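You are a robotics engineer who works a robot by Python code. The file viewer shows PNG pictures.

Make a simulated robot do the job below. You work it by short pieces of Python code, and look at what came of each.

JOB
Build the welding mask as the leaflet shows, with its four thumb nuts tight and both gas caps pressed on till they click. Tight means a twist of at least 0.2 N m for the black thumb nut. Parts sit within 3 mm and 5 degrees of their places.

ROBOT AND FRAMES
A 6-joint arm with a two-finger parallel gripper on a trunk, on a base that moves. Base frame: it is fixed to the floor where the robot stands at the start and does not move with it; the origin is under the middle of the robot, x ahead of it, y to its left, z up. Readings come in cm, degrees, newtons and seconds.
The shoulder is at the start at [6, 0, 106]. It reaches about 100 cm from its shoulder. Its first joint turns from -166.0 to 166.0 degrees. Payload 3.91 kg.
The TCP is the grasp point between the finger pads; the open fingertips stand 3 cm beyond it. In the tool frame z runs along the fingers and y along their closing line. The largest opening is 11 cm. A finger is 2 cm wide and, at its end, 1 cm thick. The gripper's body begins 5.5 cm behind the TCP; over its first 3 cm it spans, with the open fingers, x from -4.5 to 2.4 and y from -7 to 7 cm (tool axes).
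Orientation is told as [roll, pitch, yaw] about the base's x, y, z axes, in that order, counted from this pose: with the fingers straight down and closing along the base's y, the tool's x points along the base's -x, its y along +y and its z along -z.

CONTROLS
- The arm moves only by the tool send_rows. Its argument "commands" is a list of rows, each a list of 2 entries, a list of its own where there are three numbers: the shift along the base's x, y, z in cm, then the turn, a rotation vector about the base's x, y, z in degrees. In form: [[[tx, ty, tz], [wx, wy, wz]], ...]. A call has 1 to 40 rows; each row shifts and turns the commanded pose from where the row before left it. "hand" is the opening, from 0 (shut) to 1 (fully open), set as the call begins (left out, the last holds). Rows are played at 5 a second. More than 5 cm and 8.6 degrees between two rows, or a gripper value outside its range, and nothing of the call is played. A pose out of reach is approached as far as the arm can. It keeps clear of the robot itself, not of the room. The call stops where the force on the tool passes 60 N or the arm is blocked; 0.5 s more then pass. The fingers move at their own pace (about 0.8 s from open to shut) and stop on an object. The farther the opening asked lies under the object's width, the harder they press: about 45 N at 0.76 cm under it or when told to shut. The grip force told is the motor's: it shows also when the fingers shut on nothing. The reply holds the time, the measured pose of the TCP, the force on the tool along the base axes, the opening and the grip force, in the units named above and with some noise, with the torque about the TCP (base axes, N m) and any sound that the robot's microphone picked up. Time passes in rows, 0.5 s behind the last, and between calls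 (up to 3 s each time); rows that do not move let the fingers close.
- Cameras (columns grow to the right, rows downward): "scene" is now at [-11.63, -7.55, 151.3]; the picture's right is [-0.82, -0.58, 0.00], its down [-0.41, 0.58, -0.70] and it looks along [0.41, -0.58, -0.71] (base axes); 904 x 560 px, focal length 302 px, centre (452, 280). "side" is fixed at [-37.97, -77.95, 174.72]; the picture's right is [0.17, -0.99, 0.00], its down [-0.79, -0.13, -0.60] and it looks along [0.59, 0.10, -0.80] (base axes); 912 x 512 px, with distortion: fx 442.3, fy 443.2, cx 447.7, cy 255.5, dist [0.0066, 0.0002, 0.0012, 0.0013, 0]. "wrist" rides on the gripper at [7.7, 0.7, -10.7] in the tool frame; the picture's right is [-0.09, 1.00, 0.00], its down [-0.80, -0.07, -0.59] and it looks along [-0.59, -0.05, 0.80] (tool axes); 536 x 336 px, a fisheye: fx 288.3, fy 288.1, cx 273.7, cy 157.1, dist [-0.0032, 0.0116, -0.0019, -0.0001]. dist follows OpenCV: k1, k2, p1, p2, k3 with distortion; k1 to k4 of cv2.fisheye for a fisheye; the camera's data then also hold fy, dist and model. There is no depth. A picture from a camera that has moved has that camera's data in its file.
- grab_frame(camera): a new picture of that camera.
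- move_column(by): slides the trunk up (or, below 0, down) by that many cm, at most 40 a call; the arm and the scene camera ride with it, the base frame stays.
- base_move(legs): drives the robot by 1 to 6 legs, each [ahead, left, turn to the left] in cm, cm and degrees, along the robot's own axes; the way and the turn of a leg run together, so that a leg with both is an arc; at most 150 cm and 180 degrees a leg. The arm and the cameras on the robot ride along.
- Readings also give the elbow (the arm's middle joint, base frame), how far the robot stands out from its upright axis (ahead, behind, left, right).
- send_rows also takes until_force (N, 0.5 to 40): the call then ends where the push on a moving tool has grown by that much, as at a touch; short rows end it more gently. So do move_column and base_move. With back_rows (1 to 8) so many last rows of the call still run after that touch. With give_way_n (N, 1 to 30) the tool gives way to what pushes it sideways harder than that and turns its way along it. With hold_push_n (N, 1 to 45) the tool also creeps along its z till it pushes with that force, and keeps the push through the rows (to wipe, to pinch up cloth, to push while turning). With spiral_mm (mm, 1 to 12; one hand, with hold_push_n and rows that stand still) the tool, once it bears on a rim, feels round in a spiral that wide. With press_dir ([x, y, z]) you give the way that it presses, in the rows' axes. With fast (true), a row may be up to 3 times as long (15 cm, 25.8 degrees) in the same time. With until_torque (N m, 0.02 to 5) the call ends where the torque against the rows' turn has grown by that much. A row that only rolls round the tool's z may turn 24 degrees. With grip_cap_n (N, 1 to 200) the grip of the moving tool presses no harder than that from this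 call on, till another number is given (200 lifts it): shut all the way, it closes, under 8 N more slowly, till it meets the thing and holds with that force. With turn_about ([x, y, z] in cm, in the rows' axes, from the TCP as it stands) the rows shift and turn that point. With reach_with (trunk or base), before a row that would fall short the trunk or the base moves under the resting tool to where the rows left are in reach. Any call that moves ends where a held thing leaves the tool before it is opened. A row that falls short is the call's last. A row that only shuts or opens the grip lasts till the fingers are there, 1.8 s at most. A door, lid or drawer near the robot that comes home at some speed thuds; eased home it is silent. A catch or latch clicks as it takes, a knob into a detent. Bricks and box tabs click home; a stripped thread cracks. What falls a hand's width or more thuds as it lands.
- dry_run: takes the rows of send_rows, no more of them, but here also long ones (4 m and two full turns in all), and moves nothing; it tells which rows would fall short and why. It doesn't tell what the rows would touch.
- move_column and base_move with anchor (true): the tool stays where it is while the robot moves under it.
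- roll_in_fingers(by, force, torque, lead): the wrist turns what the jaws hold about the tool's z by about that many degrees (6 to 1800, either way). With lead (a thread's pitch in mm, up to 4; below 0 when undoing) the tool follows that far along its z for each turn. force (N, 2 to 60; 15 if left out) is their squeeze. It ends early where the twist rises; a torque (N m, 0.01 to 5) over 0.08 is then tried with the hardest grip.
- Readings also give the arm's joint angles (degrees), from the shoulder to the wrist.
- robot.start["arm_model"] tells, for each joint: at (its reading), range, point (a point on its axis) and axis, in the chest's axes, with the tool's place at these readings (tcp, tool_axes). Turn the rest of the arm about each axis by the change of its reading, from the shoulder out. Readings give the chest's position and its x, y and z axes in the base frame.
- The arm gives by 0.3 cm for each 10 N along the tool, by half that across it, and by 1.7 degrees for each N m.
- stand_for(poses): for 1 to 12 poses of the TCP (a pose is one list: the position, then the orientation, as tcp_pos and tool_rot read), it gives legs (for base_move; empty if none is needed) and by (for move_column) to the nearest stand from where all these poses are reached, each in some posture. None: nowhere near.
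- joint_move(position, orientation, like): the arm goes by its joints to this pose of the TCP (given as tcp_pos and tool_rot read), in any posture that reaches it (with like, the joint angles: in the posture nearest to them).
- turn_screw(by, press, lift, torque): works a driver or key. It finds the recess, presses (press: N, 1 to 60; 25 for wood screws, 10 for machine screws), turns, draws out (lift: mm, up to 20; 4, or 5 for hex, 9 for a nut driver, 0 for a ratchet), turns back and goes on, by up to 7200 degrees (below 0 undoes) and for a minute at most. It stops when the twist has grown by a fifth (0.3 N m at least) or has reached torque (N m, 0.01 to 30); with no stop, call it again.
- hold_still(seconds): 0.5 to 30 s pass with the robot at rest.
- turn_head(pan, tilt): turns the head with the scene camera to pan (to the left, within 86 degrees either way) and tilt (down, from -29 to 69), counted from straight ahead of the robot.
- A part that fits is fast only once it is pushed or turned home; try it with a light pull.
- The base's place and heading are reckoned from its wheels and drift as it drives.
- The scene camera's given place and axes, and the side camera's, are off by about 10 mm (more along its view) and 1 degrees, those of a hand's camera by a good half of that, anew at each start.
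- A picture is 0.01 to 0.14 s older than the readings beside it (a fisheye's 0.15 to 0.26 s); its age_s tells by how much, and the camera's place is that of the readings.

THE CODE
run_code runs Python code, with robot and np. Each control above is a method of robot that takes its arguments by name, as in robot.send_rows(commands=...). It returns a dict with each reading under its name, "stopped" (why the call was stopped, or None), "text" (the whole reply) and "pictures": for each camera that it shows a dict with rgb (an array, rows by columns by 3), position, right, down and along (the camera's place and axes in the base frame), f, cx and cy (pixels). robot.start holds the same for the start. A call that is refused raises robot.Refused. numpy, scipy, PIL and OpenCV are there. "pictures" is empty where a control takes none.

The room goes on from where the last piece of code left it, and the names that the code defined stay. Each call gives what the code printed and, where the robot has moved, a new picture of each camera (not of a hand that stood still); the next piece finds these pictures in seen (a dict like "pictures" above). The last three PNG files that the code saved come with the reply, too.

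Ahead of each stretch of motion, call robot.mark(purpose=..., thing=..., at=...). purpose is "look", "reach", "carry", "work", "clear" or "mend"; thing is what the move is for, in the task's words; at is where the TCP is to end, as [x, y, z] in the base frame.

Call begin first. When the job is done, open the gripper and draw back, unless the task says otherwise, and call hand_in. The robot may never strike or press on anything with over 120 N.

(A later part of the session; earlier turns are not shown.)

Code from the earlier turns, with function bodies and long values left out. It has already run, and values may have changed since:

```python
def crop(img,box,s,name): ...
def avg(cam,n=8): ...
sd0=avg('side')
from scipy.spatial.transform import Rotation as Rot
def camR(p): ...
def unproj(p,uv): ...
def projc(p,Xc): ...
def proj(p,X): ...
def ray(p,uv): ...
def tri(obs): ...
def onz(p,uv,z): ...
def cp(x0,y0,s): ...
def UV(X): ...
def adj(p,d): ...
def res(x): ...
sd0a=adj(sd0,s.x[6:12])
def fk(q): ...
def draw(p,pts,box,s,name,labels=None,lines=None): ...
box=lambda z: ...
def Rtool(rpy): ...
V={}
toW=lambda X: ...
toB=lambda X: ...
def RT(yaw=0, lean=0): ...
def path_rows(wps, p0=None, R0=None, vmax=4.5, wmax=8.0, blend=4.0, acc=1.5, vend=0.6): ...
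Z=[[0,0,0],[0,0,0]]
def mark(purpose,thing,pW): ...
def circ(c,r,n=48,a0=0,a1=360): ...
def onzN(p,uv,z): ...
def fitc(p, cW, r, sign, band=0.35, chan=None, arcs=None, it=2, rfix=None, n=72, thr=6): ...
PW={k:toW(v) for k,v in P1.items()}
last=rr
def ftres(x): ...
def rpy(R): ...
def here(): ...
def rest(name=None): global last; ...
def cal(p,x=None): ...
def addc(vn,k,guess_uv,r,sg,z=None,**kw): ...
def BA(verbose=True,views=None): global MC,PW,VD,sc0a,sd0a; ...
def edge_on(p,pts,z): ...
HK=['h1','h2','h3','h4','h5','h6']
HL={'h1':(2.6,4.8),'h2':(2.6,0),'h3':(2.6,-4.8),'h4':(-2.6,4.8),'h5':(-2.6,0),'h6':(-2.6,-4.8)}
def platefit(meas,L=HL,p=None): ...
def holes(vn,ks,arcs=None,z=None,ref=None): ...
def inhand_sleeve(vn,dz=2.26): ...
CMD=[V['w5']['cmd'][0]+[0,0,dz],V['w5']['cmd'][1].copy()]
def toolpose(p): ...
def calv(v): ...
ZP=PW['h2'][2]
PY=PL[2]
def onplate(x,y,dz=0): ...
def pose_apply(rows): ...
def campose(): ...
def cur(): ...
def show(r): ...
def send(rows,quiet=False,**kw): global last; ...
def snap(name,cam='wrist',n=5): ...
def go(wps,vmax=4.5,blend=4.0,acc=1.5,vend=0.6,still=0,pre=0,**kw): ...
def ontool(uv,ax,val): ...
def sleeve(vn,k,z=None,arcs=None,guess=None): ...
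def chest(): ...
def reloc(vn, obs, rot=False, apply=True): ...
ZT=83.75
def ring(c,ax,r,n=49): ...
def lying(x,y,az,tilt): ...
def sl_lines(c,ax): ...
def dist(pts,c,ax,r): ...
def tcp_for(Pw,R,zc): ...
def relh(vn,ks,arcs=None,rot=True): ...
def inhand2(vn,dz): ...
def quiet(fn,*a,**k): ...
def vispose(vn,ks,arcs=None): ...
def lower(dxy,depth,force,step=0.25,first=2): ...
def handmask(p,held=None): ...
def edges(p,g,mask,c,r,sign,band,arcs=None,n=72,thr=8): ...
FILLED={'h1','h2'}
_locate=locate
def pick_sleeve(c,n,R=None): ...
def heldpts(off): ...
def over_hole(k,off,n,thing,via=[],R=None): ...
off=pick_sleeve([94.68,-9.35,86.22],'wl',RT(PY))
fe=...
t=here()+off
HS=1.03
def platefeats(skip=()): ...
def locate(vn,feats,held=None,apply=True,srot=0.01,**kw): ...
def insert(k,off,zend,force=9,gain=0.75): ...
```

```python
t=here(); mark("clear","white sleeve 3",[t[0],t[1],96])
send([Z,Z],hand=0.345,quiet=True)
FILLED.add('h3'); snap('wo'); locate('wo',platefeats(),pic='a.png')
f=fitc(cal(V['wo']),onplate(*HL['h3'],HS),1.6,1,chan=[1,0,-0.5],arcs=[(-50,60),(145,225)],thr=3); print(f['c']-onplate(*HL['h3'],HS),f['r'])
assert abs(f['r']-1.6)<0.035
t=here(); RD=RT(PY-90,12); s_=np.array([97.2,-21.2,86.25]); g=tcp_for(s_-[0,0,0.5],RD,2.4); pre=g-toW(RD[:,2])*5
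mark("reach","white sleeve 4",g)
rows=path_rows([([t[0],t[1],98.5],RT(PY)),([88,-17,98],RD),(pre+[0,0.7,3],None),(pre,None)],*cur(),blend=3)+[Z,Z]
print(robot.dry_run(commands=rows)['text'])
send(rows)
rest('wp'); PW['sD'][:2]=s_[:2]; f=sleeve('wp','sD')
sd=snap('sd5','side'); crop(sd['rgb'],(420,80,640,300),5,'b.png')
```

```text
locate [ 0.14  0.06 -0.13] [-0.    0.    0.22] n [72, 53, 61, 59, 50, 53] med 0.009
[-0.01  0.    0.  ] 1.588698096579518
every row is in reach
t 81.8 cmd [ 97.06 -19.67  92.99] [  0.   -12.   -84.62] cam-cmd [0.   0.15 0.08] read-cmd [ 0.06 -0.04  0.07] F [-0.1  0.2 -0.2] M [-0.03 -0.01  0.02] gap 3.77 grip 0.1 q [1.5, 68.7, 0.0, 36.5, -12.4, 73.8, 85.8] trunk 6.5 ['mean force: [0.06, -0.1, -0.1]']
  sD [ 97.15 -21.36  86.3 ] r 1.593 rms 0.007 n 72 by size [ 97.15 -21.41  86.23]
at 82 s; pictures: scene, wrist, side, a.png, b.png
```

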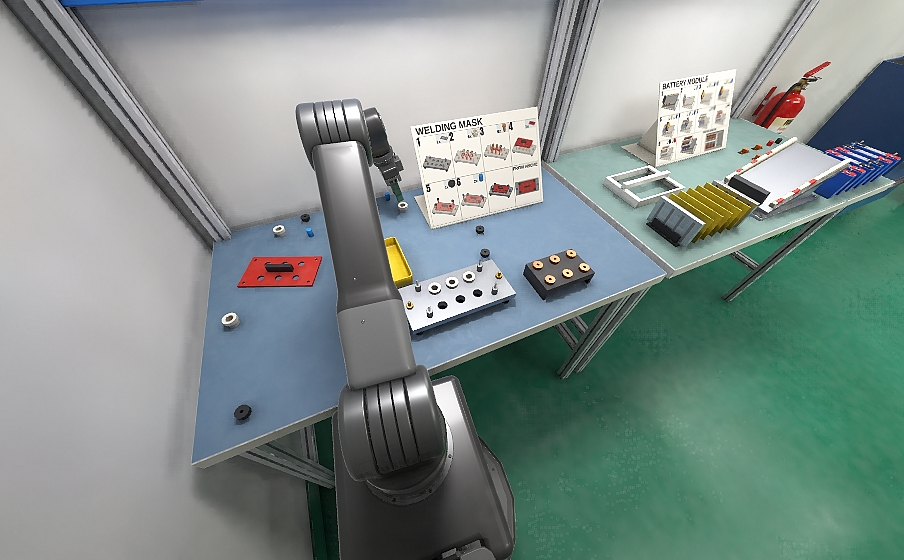

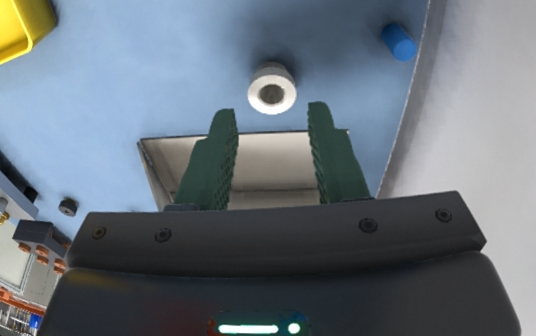

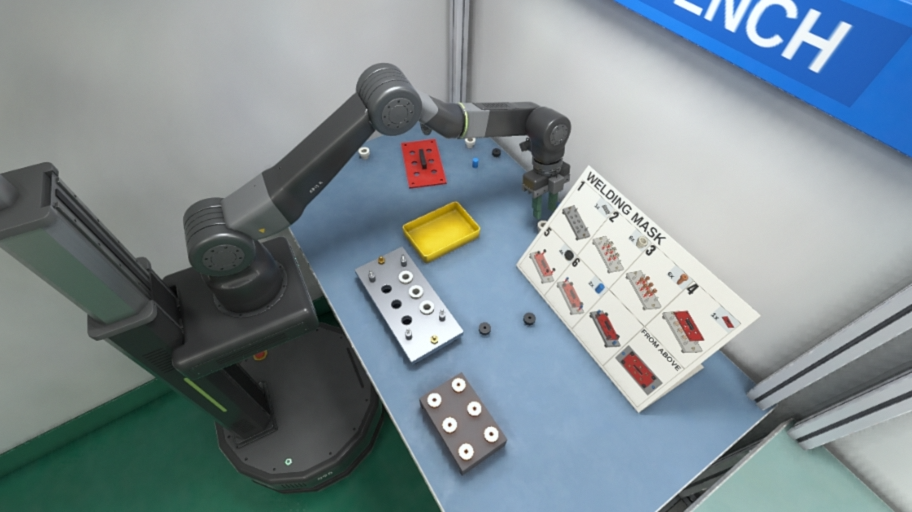

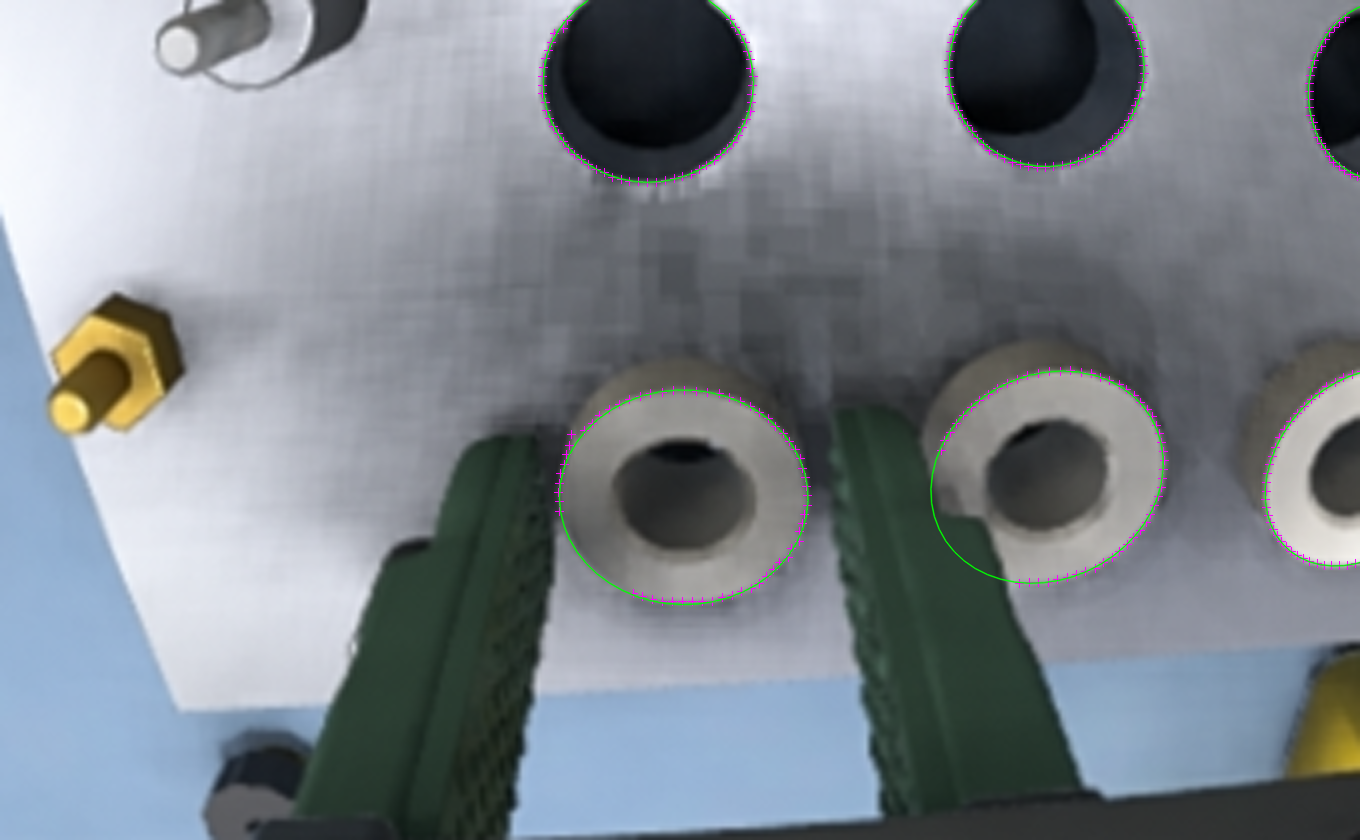

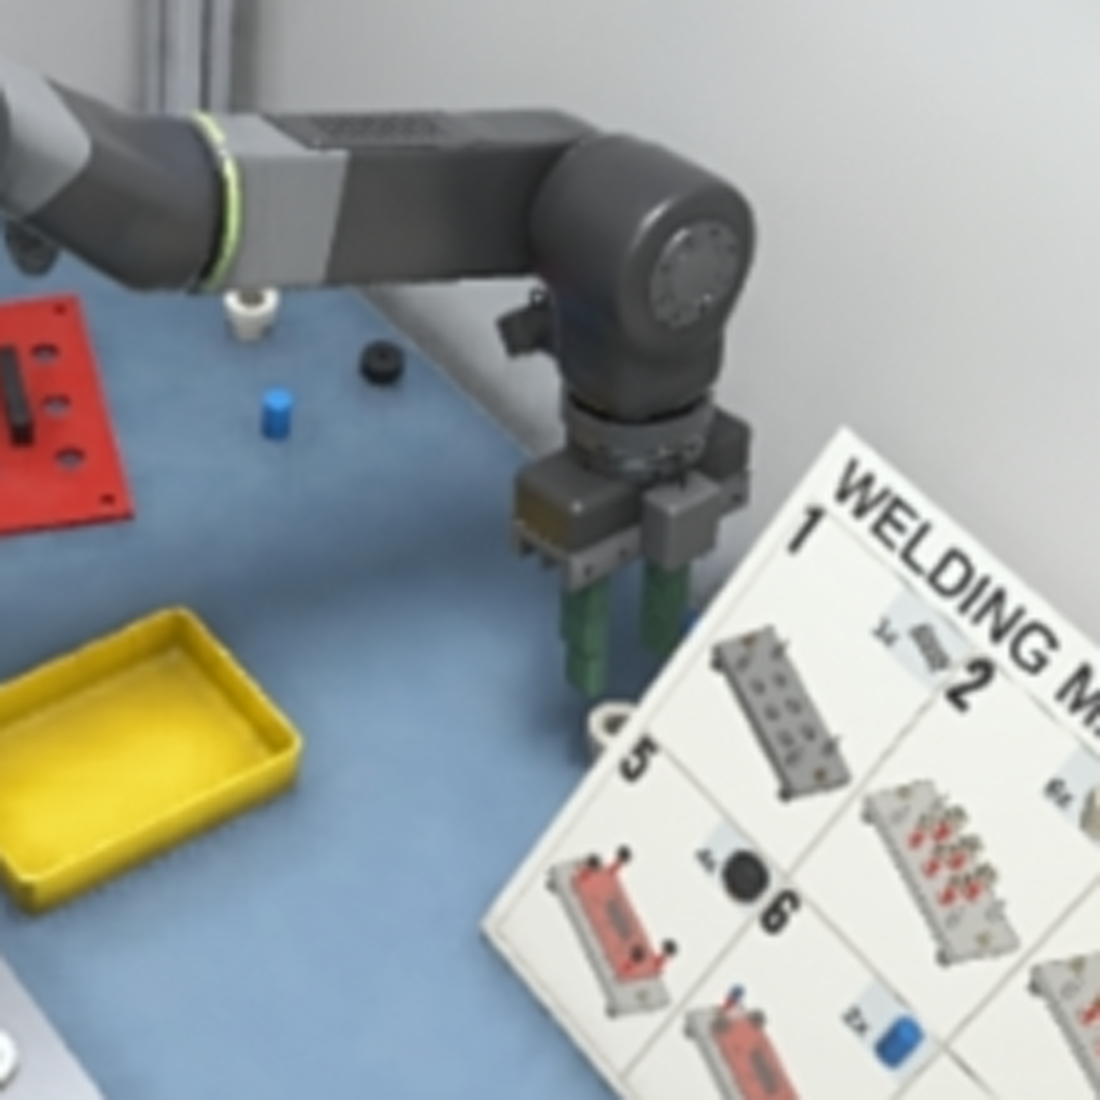

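```python
p=cal(V['wp']); print('cap2',toW(onz(p,(405,49.5),86.2)),[toW(onz(p,q,ZT)) for q in [(429,5),(405,110),(378,195)]])
s_=np.array([97.15,-21.4,86.25]); g=tcp_for(s_-[0,0,0.5],RD,2.4)
go([(g-toW(RD[:,2])*2,None),(g,None)],vmax=2.0,acc=1.0,vend=0.4,blend=1,hand=0.41,quiet=True)
send([Z,Z,Z],hand=0.0,grip_cap_n=32)
def inhand3(vn,guess):
    p=cal(V[vn]); t,R=toolpose(V[vn]); t=toW(t); y=rpy(R)[2]
    f=fitc(p,t+guess,1.6,1,chan=[1,0,-0.5],arcs=[(y-55,y+55),(y+140,y+220)],band=0.3,thr=3,it=3)
    o=toW(p['position']); c2=o+(f['c']-o)*1.6/f['r']
    print('  in hand',f['c']-t,'by size',c2-t,'r %.3f rms %.3f n %d'%(f['r'],f['rms'],f['n'])); return (f['c']+c2)/2-t
snap('wq'); off=inhand3('wq',s_-g); print(s_-g)
assert 2.95<last['finger_gap']<3.25
k='h6'; h=onplate(*HL[k]); t=here(); zt=ZP+2.55+0.55-off[2]
mark("carry","white sleeve 4",[h[0]-off[0],h[1]-off[1],91.2])
go([(t+[-0.5,2.5,9],None),([85,-19,97.5],None),([h[0]-off[0],h[1]-off[1],97.5],None),([h[0]-off[0],h[1]-off[1],zt],None)],still=2,blend=2.5,vmax=4,acc=0.9,vend=0.4)
assert last['stopped'] is None
rest('wr'); locate('wr',platefeats(),held=heldpts(off),pic='a.png'); print(h-off-here())
t=here()+off
draw(cal(V['wr']),None,(200,50,350,190),8,'b.png',lines=[toB(circ(t,1.6)),toB(circ(t-[0,0,2.5],1.17,a0=10,a1=170)),toB(circ(h,1.23,a0=10,a1=170))])
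```

```text
cap2 [105.42 -17.5   86.2 ] [array([107.69, -14.96,  83.75]), array([108.59, -24.34,  83.75]), array([109.87, -37.19,  83.75])]
t 85.6 cmd [ 97.1 -20.9  88.1] [  0.   -12.   -84.62] cam-cmd [-0.06  0.19  0.04] read-cmd [-0.07 -0.06  0.06] F [-0.   0.5  0.5] M [-0.01 -0.02  0.01] gap 3.07 grip 26.9 q [2.4, 72.2, 0.0, 37.7, -12.8, 69.0, 86.1] trunk 6.5 ['mean force: [0.1, 0.1, 0.05]']
  in hand [ 0.03 -0.67 -1.85] by size [ 0.03 -0.7  -1.88] r 1.595 rms 0.008 n 38
[ 0.05 -0.5  -1.85]
t 89.9 cmd [ 53.71 -30.54  92.57] [  0.   -12.   -84.62] cam-cmd [-0.15  0.18  0.13] read-cmd [-0.1   0.05  0.04] F [0.2 0.6 0.3] M [ 0.03 -0.01 -0.01] gap 3.07 grip 26.8 q [24.3, 31.8, 0.0, 118.9, -25.2, 25.3, 82.1] trunk 6.5 ['mean force: [-0.09, -0.15, -0.36]']
  locate [ 0.1   0.27 -0.08] [ 0. -0. -0.] n [0, 62, 72, 0, 72, 0] med 0.011
[-0.1  -0.27 -3.02]
at 90 s; pictures: scene, wrist, side, a.png, b.png
```

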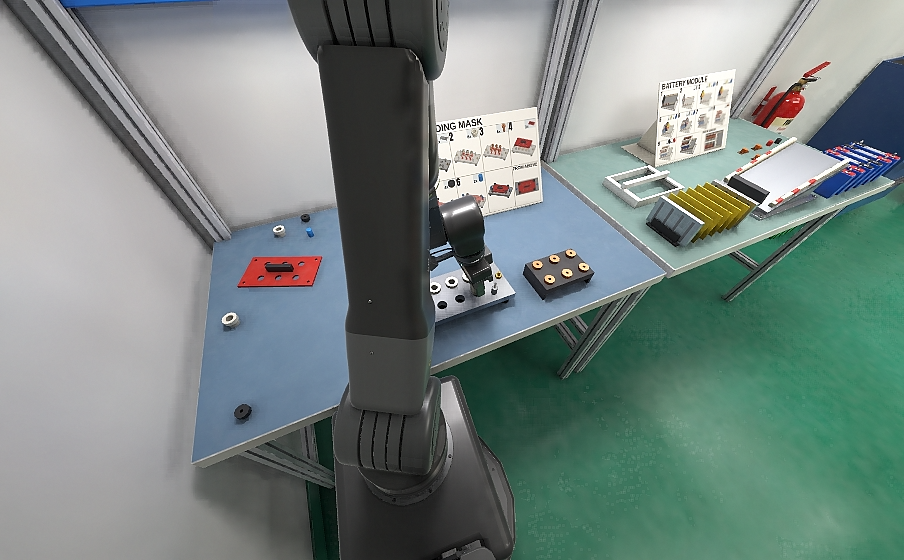

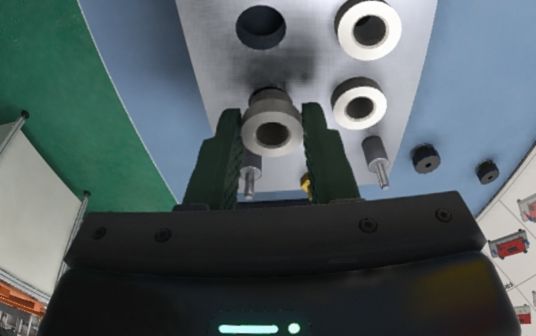

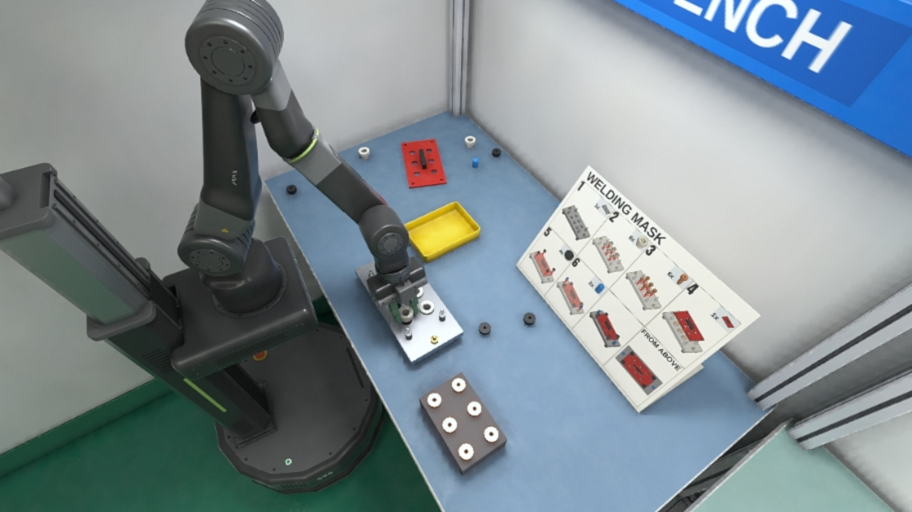

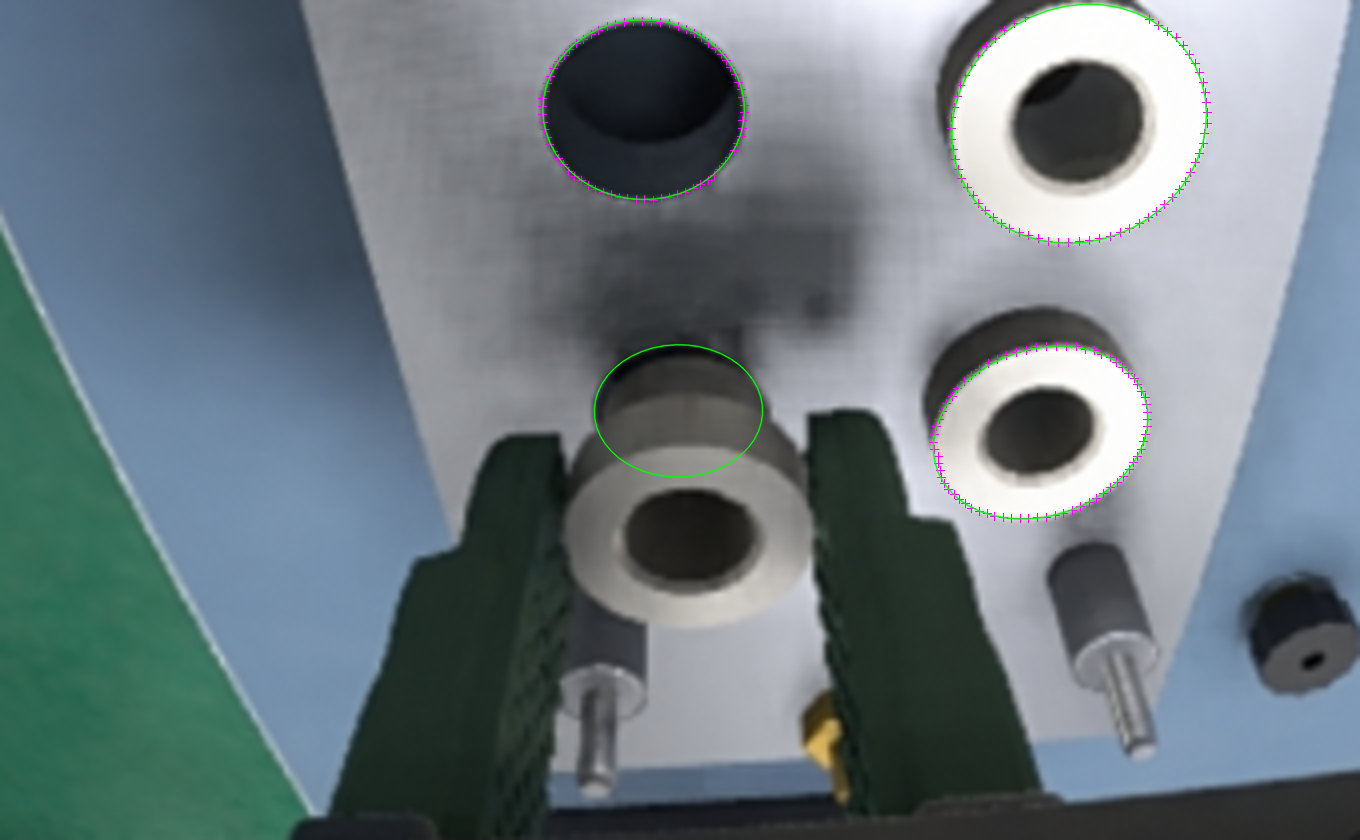

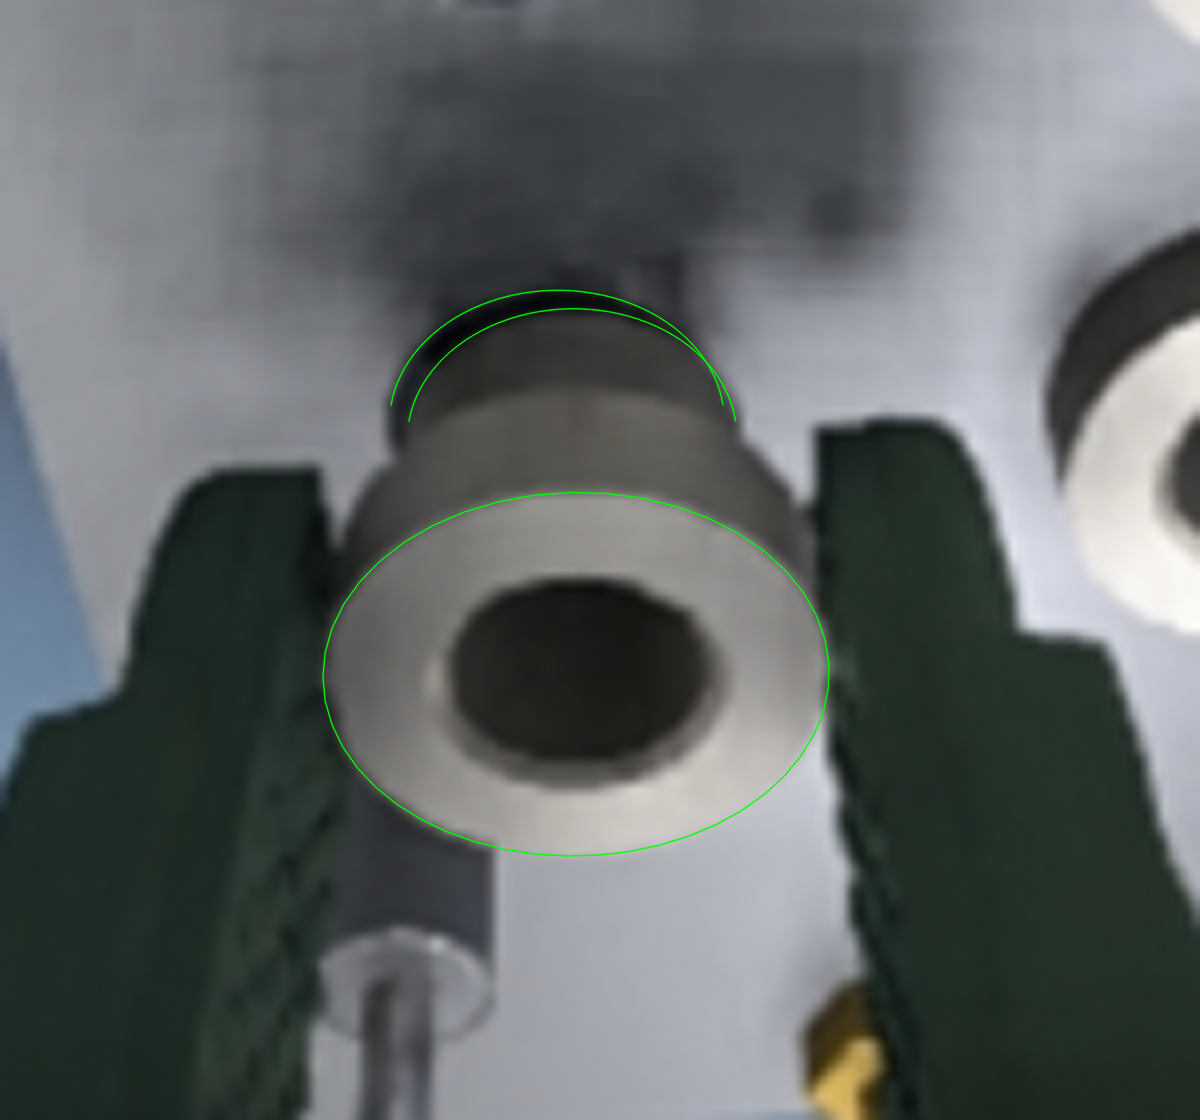

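```python
def insert(k,off,zend,force=9,gain=0.85,target=None):
    d=(onplate(*HL[k]) if target is None else target)-off-here(); dz=here()[2]-zend; print('corr',d[:2],'down',round(dz,2))
    n=max(int(np.ceil((dz-0.15)/0.3)),1)
    rows=[[(toB([d[0]*gain*w_,d[1]*gain*w_,-dz_])).tolist(),[0,0,0]] for w_,dz_ in [(0.6,0.05),(0.4,0.1)]]+[[[0,0,-(dz-0.15)/n],[0,0,0]]]*n
    return send(rows,until_force=force)
insert('h6',off,91.2,gain=0.95)
rest('ws'); locate('ws',platefeats(),held=heldpts(off)); print(here()+off-h)
```

```text
corr [-0.1  -0.27] down 1.29
t 92.1 cmd [ 53.72 -30.52  91.2 ] [  0.   -12.   -84.62] cam-cmd [-0.21 -0.19  0.19] read-cmd [-0.14 -0.11  0.05] F [-1.07 -1.45  1.9 ] M [-0.07  0.07 -0.03] gap 3.07 grip 26.7 q [24.8, 34.0, 0.0, 119.6, -28.2, 22.9, 84.9] trunk 6.5 []
  locate [ 0.02 -0.01 -0.09] [ 0. -0. -0.] n [0, 72, 67, 0, 72, 0] med 0.011
[0.02 0.   1.65]
at 93 s; pictures: scene, wrist, side
```

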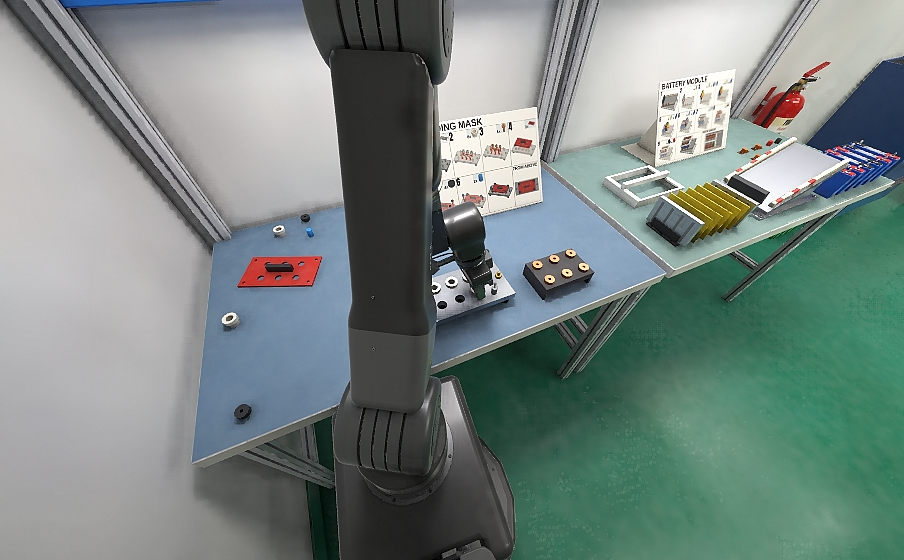

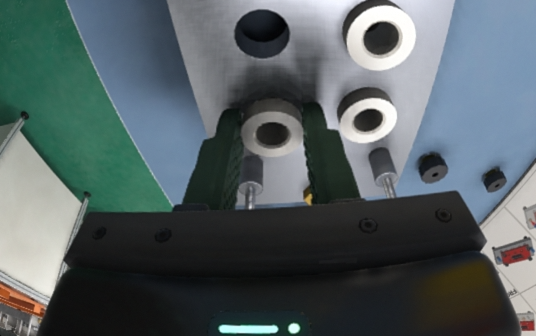

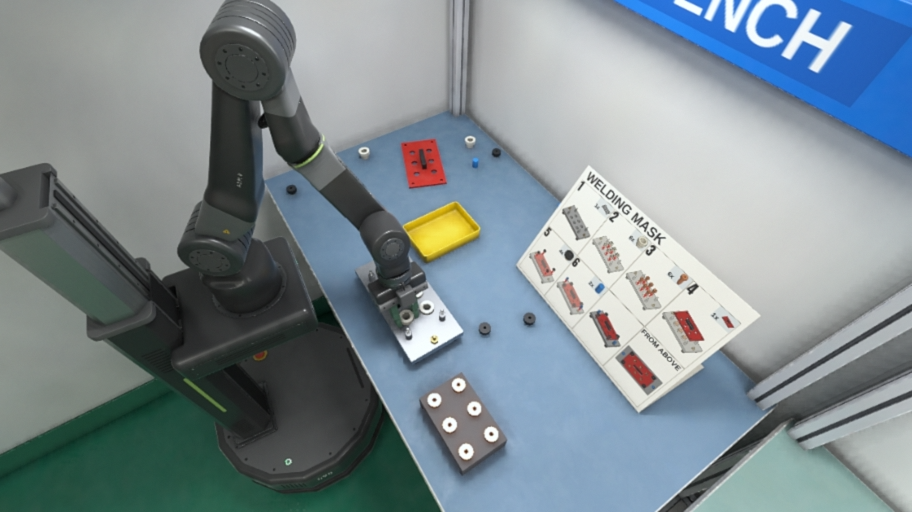

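```python
def release_sleeve(k,n,thing):
    t=here(); mark("clear",thing,[t[0],t[1],96])
    send([Z,Z],hand=0.345,quiet=True)
    FILLED.add(k); snap(n); locate(n,platefeats(),pic='a.png'); y=rpy(CMD[1])[2]
    f=fitc(cal(V[n]),onplate(*HL[k],HS),1.6,1,chan=[1,0,-0.5],arcs=[(y-55,y+55),(y+140,y+220)],thr=3); print('  seated?',f['c']-onplate(*HL[k],HS),f['r'])
    assert np.linalg.norm(f['c']-onplate(*HL[k],HS))<0.12
release_sleeve('h6','wt',"white sleeve 4")
t=here(); s_=np.array([96.6,18.1,86.25])
mark("reach","white sleeve 5",[s_[0]-0.2,s_[1],88.15])
rows=path_rows([([t[0],t[1]+1,98.5],None),([s_[0]-3,s_[1]-1.5,96.5],RT(PY)),([s_[0]-0.2,s_[1],93],None)],*cur(),blend=3)+[Z,Z]
print(robot.dry_run(commands=rows)['text'])
send(rows)
rest('wu'); PW['sB'][:2]=s_[:2]; f=sleeve('wu','sB')
```

```text
locate [ 0.1   0.06 -0.05] [ 0.  0. -0.] n [0, 72, 58, 0, 72, 50] med 0.012
  seated? [-0.01  0.01  0.  ] 1.5926247024697353
every row is in reach
t 98.6 cmd [96.4 18.1 93. ] [0.   0.   5.38] cam-cmd [-0.34 -0.37  0.3 ] read-cmd [-0.27 -0.47  0.23] F [-0.48 -0.14  0.  ] M [-0.01  0.01  0.  ] gap 3.77 grip 0.2 q [-24.2, 73.0, 0.0, 24.1, 0.0, 82.7, 18.1] trunk 6.5 ['mean force: [0.19, -0.08, 0.03]']
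  sB [97.12 18.42 86.3 ] r 1.585 rms 0.007 n 72 by size [97.2  18.42 86.14]
at 99 s; pictures: scene, wrist, side, a.png
```

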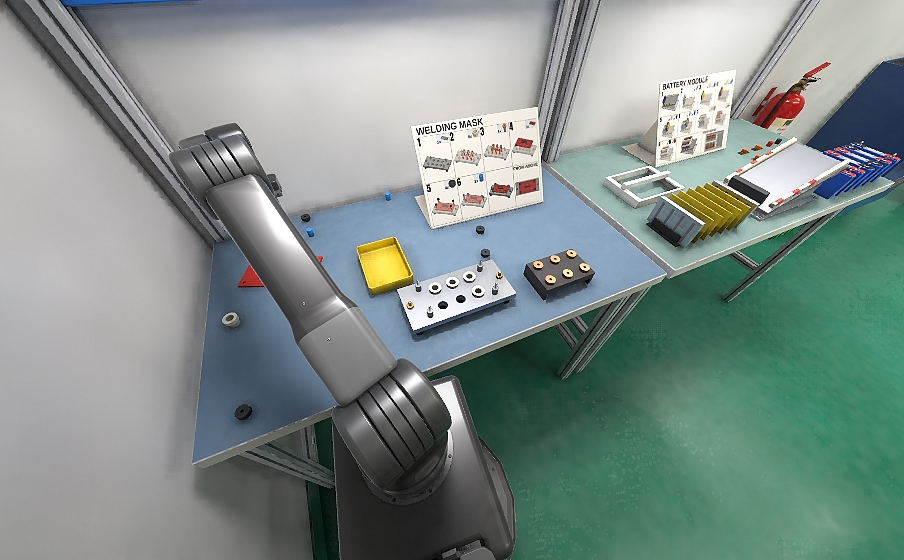

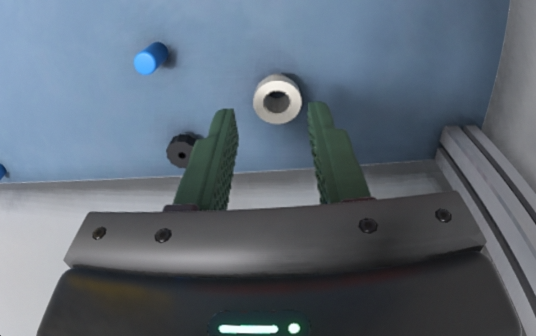

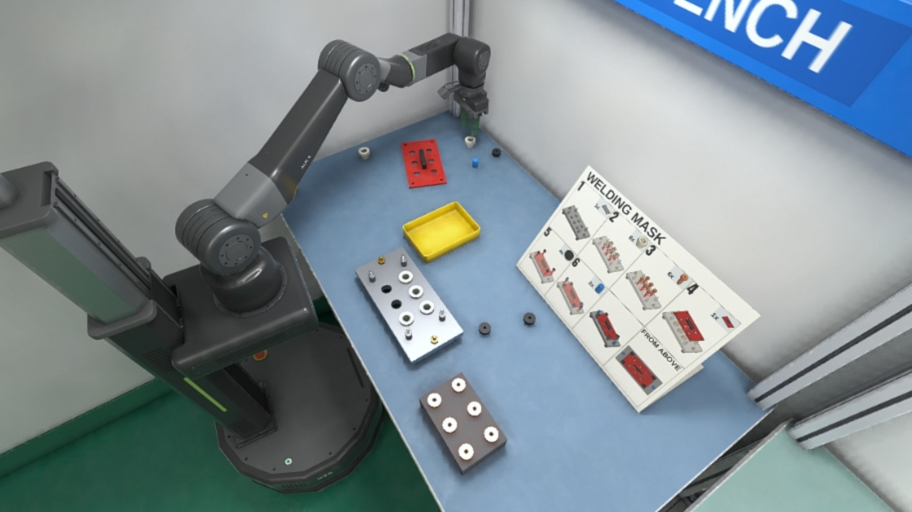

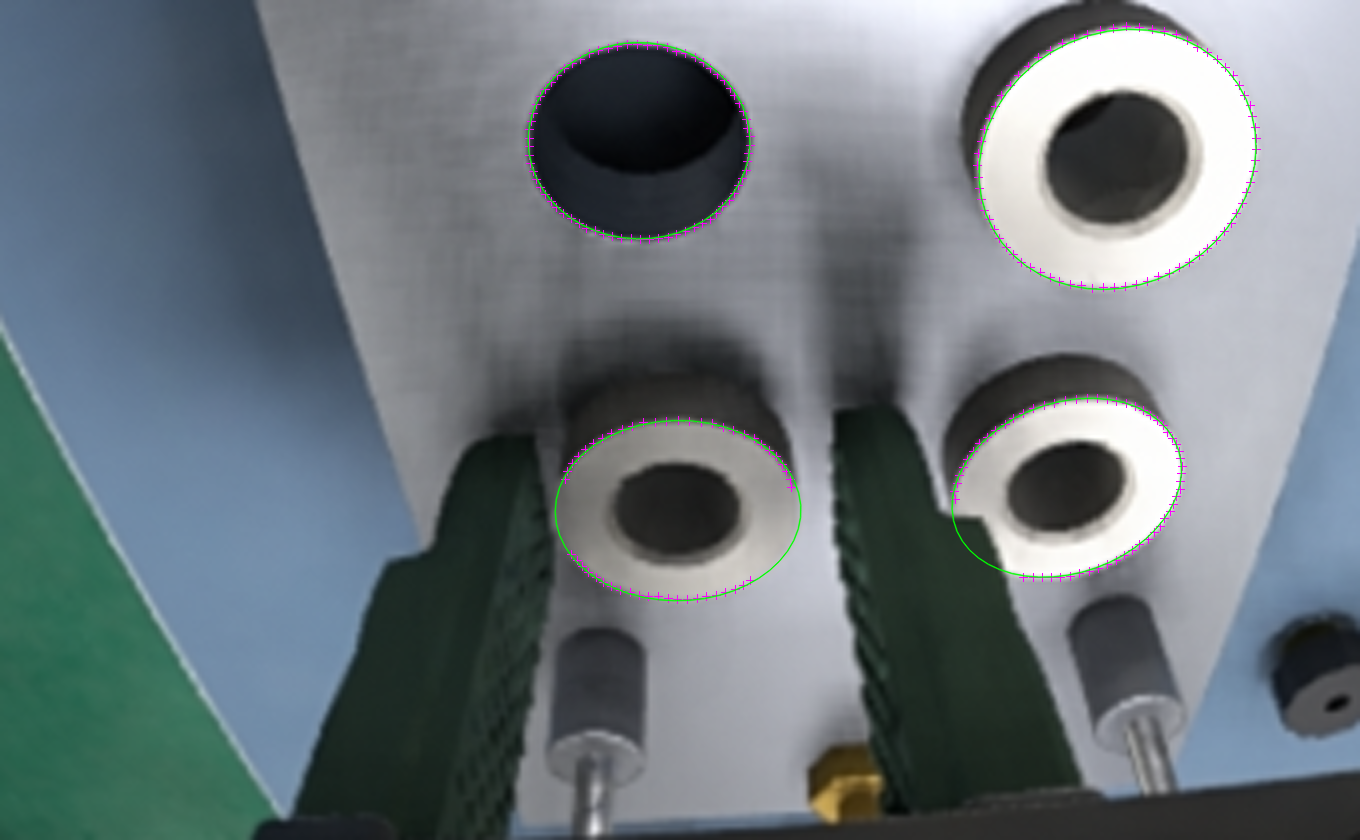

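```python
p=cal(V['wu']); fix=np.array([-0.3,-0.4,0])
print('n2',toW(onz(p,(182,155.5),85.45))+fix,'c1',toW(onz(p,(145,63),86.15))+fix,[toW(onz(p,q,ZT))+fix for q in [(30,182),(270,170),(430,159)]])
off=pick_sleeve([96.96,18.4,86.22],'wv',RT(PY))
d=over_hole('h5',off,'ww',"white sleeve 5")
```

```text
n2 [101.82  10.56  85.45] c1 [93.82  9.37 86.15] [array([107.35, -12.13,  83.75]), array([104.57,  17.58,  83.75]), array([103.2 ,  32.68,  83.75])]
t 101.8 cmd [96.96 18.4  88.12] [0.   0.   5.38] cam-cmd [-0.27 -0.13  0.45] read-cmd [-0.13 -0.17  0.35] F [-0.61 -0.67  0.3 ] M [0.05 0.   0.03] gap 3.03 grip 27.7 q [-24.4, 77.8, 0.0, 21.8, -0.1, 80.5, 18.3] trunk 6.5 ['mean force: [-0.13, -0.09, -0.08]']
  in hand [ 0.16  0.02 -1.9 ] by size [ 0.29  0.02 -2.11] r 1.573 rms 0.003 n 38
t 107.6 cmd [ 53.07 -26.46  92.71] [0.   0.   5.38] cam-cmd [-0.21 -0.11  0.45] read-cmd [-0.01 -0.19  0.29] F [ 0.06 -0.42 -0.6 ] M [-0.02  0.    0.02] gap 3.03 grip 27.5 q [23.9, 29.8, 0.0, 114.7, -0.4, 35.5, -29.7] trunk 6.5 ['mean force: [0.16, -0.35, -0.37]']
  locate [-0.14 -0.12  0.33] [-0.  0.  0.] n [30, 68, 0, 72, 11, 50] med 0.016
to go [0.14 0.12] [-0.1, 0.2, -48.0] [-0.12  0.2   5.51]
at 108 s; pictures: scene, wrist, side, a.png
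```

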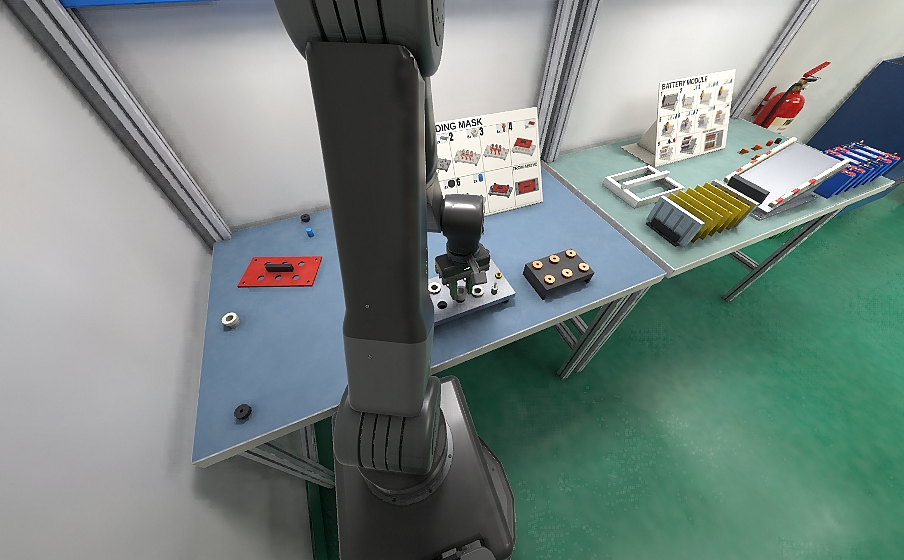

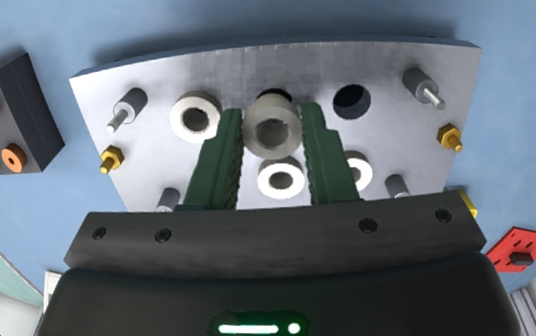

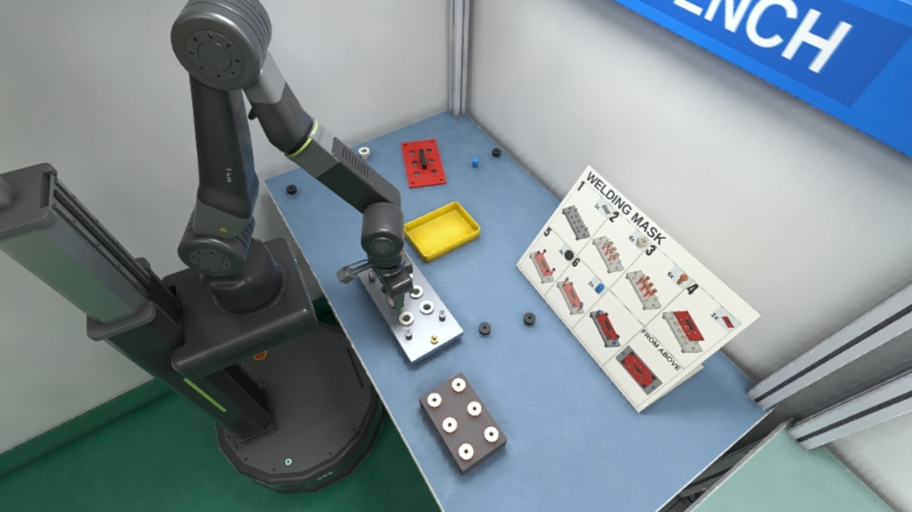

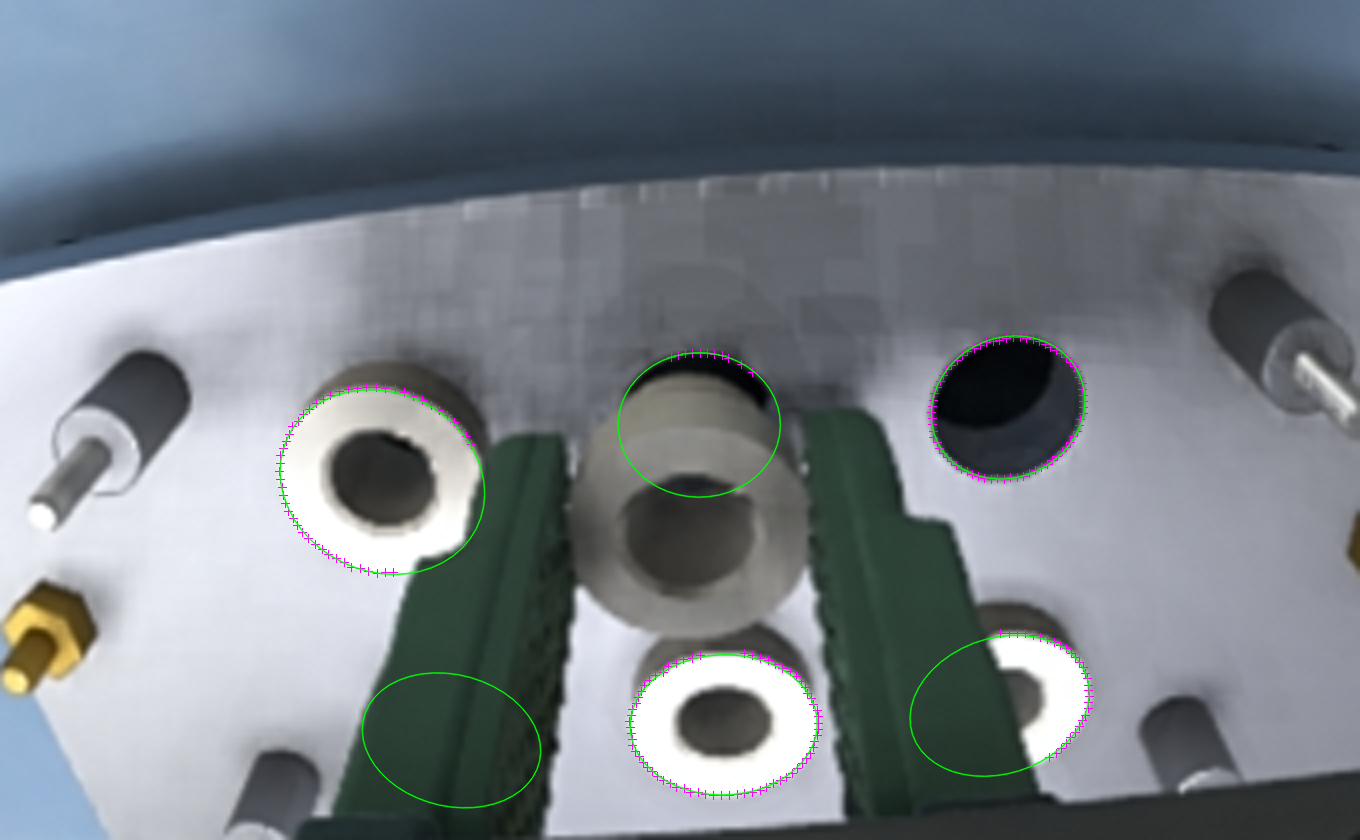

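```python
off=np.array([0.28,0.02,-2.1])
insert('h5',off,91.1,gain=0.6)
assert last['stopped'] is None
release_sleeve('h5','wx',"white sleeve 5")
t=here(); s_=np.array([65.54,27.98,86.25])
mark("reach","white sleeve 6",[s_[0]-0.2,s_[1],88.15])
print([toW(onz(cal(V['wu']),q,ZT))+fix for q in [(484,125),(500,70),(510,5)]])
```

```text
corr [0.09 0.12] down 1.94
t 110.1 cmd [ 52.98 -26.52  91.1 ] [0.   0.   5.38] cam-cmd [-0.03  0.02  0.15] read-cmd [-0.02  0.05  0.17] F [1.81 3.13 1.6 ] M [ 0.13 -0.08  0.03] gap 3.03 grip 27.5 q [24.1, 32.7, 0.0, 115.2, 0.3, 32.0, -30.4] trunk 6.5 []
  locate [ 0.03 -0.   -0.01] [ 0. -0. -0.] n [12, 36, 0, 64, 38, 46] med 0.020
  seated? [-0.01  0.02  0.  ] 1.5848223336603056
[array([99.13, 37.73, 83.75]), array([93.54, 37.33, 83.75]), array([87.79, 36.57, 83.75])]
at 111 s; pictures: scene, wrist, side, a.png
```

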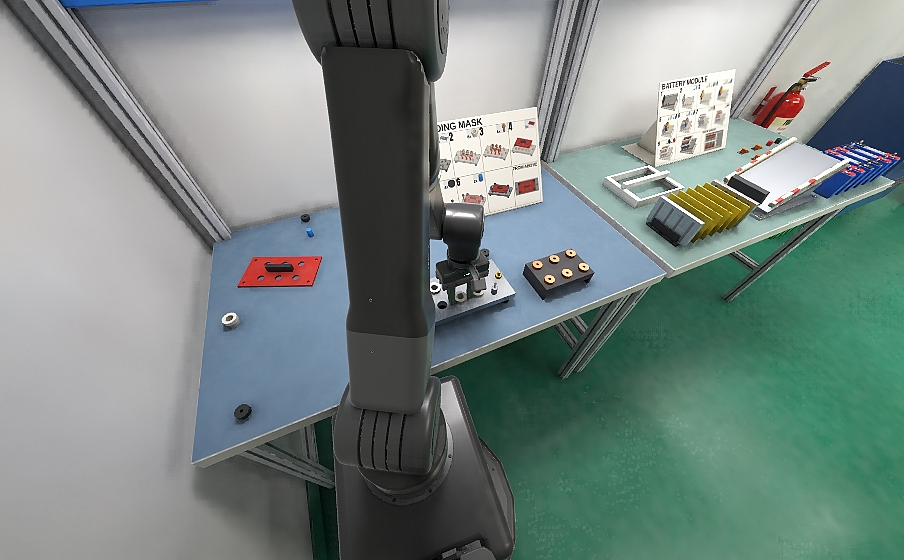

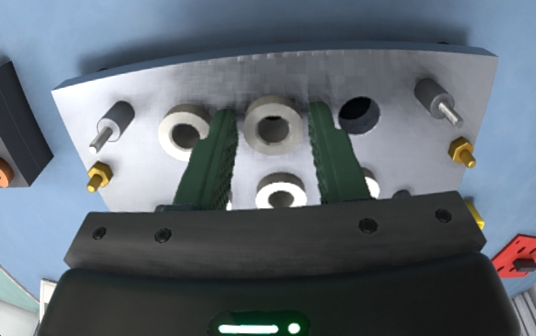

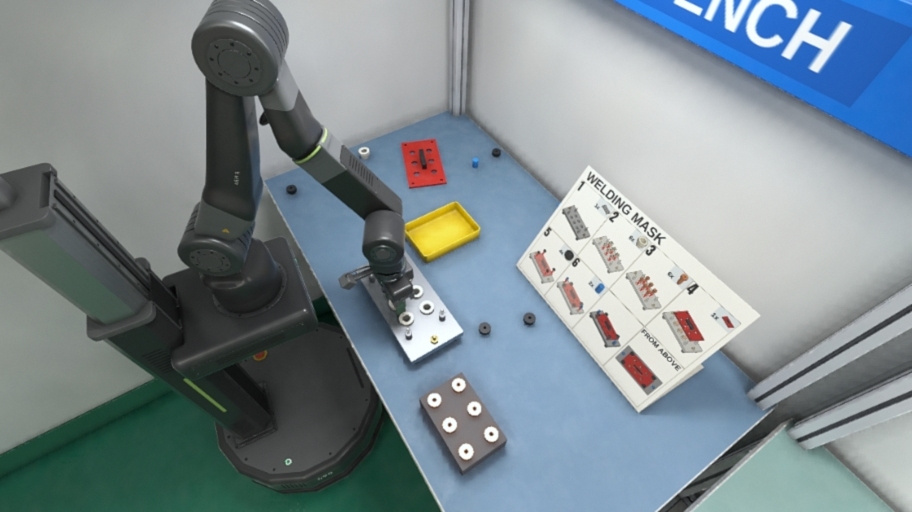

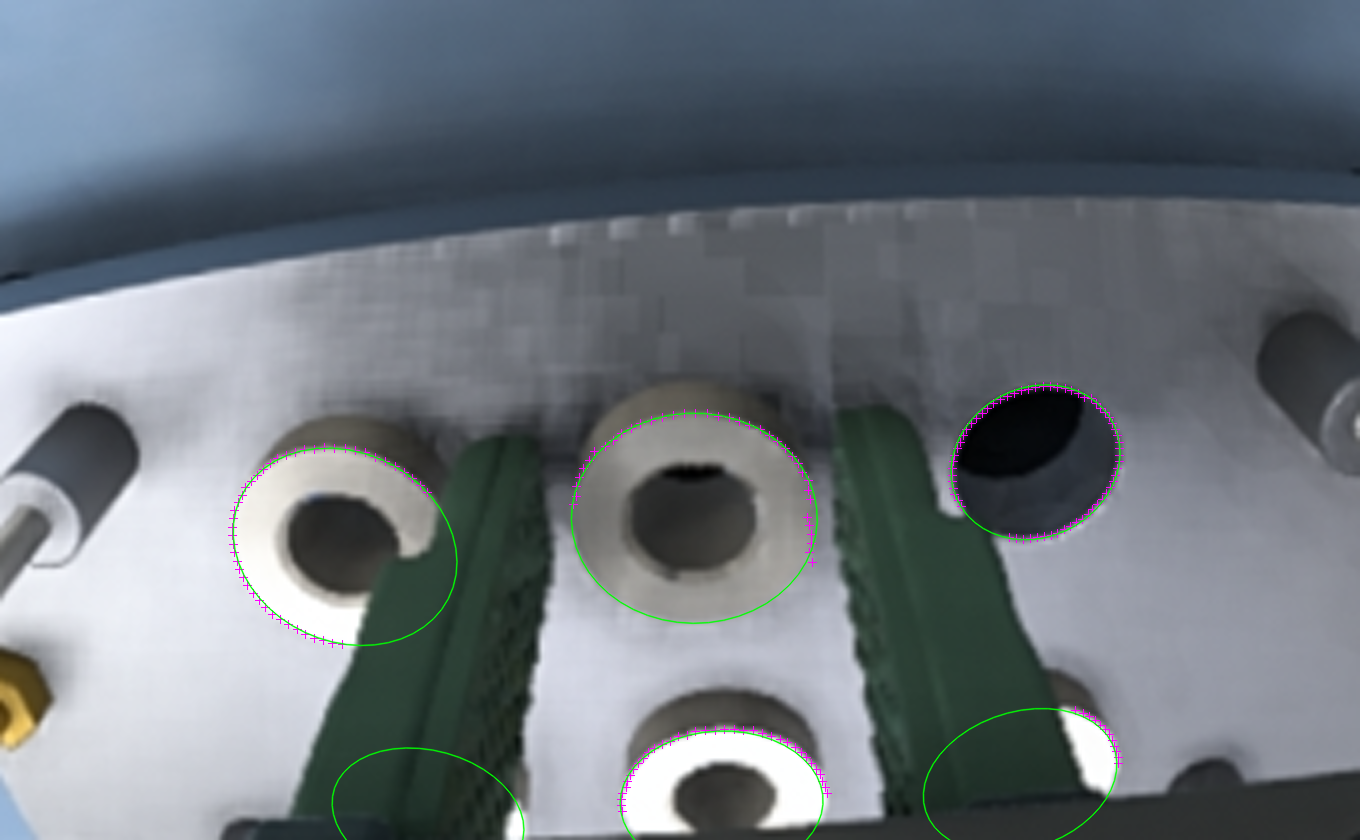

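```python
q=dict(sd0a); q['rgb']=sd0['rgb']
def wallline(off,z): return toB(np.array([[x,34.5+(x-65.5)*0.094+off,z] for x in np.linspace(-60,110,40)]))
draw(q,None,(0,240,360,500),3,'a.png',lines=[wallline(0,0),wallline(5,0),wallline(10,0)])
q=dict(sd0a); q['rgb']=V['sd4']['rgb']
_,_,pts=fk([-35.9, 61.6, 0.0, 94.3, -30.0, 80.3, -13.4]); cpos,cax=chest(); wp=cpos+cax.T@pts[5]; el=cpos+cax.T@pts[4]
fa=(wp-el)/np.linalg.norm(wp-el); tz=RT(70,-60)[:,2]; j6=np.cross(fa,tz); j6/=np.linalg.norm(j6); print(toW(wp),toW(j6))
draw(q,[wp+j6*d_ for d_ in (-4,0,4,8,12)],(290,70,440,220),7,'b.png',labels=['-4','0','4','8','12'])
```

```text
[67.69 16.92 97.35] [-0.74  0.53 -0.42]
at 111 s; pictures: a.png, b.png
```

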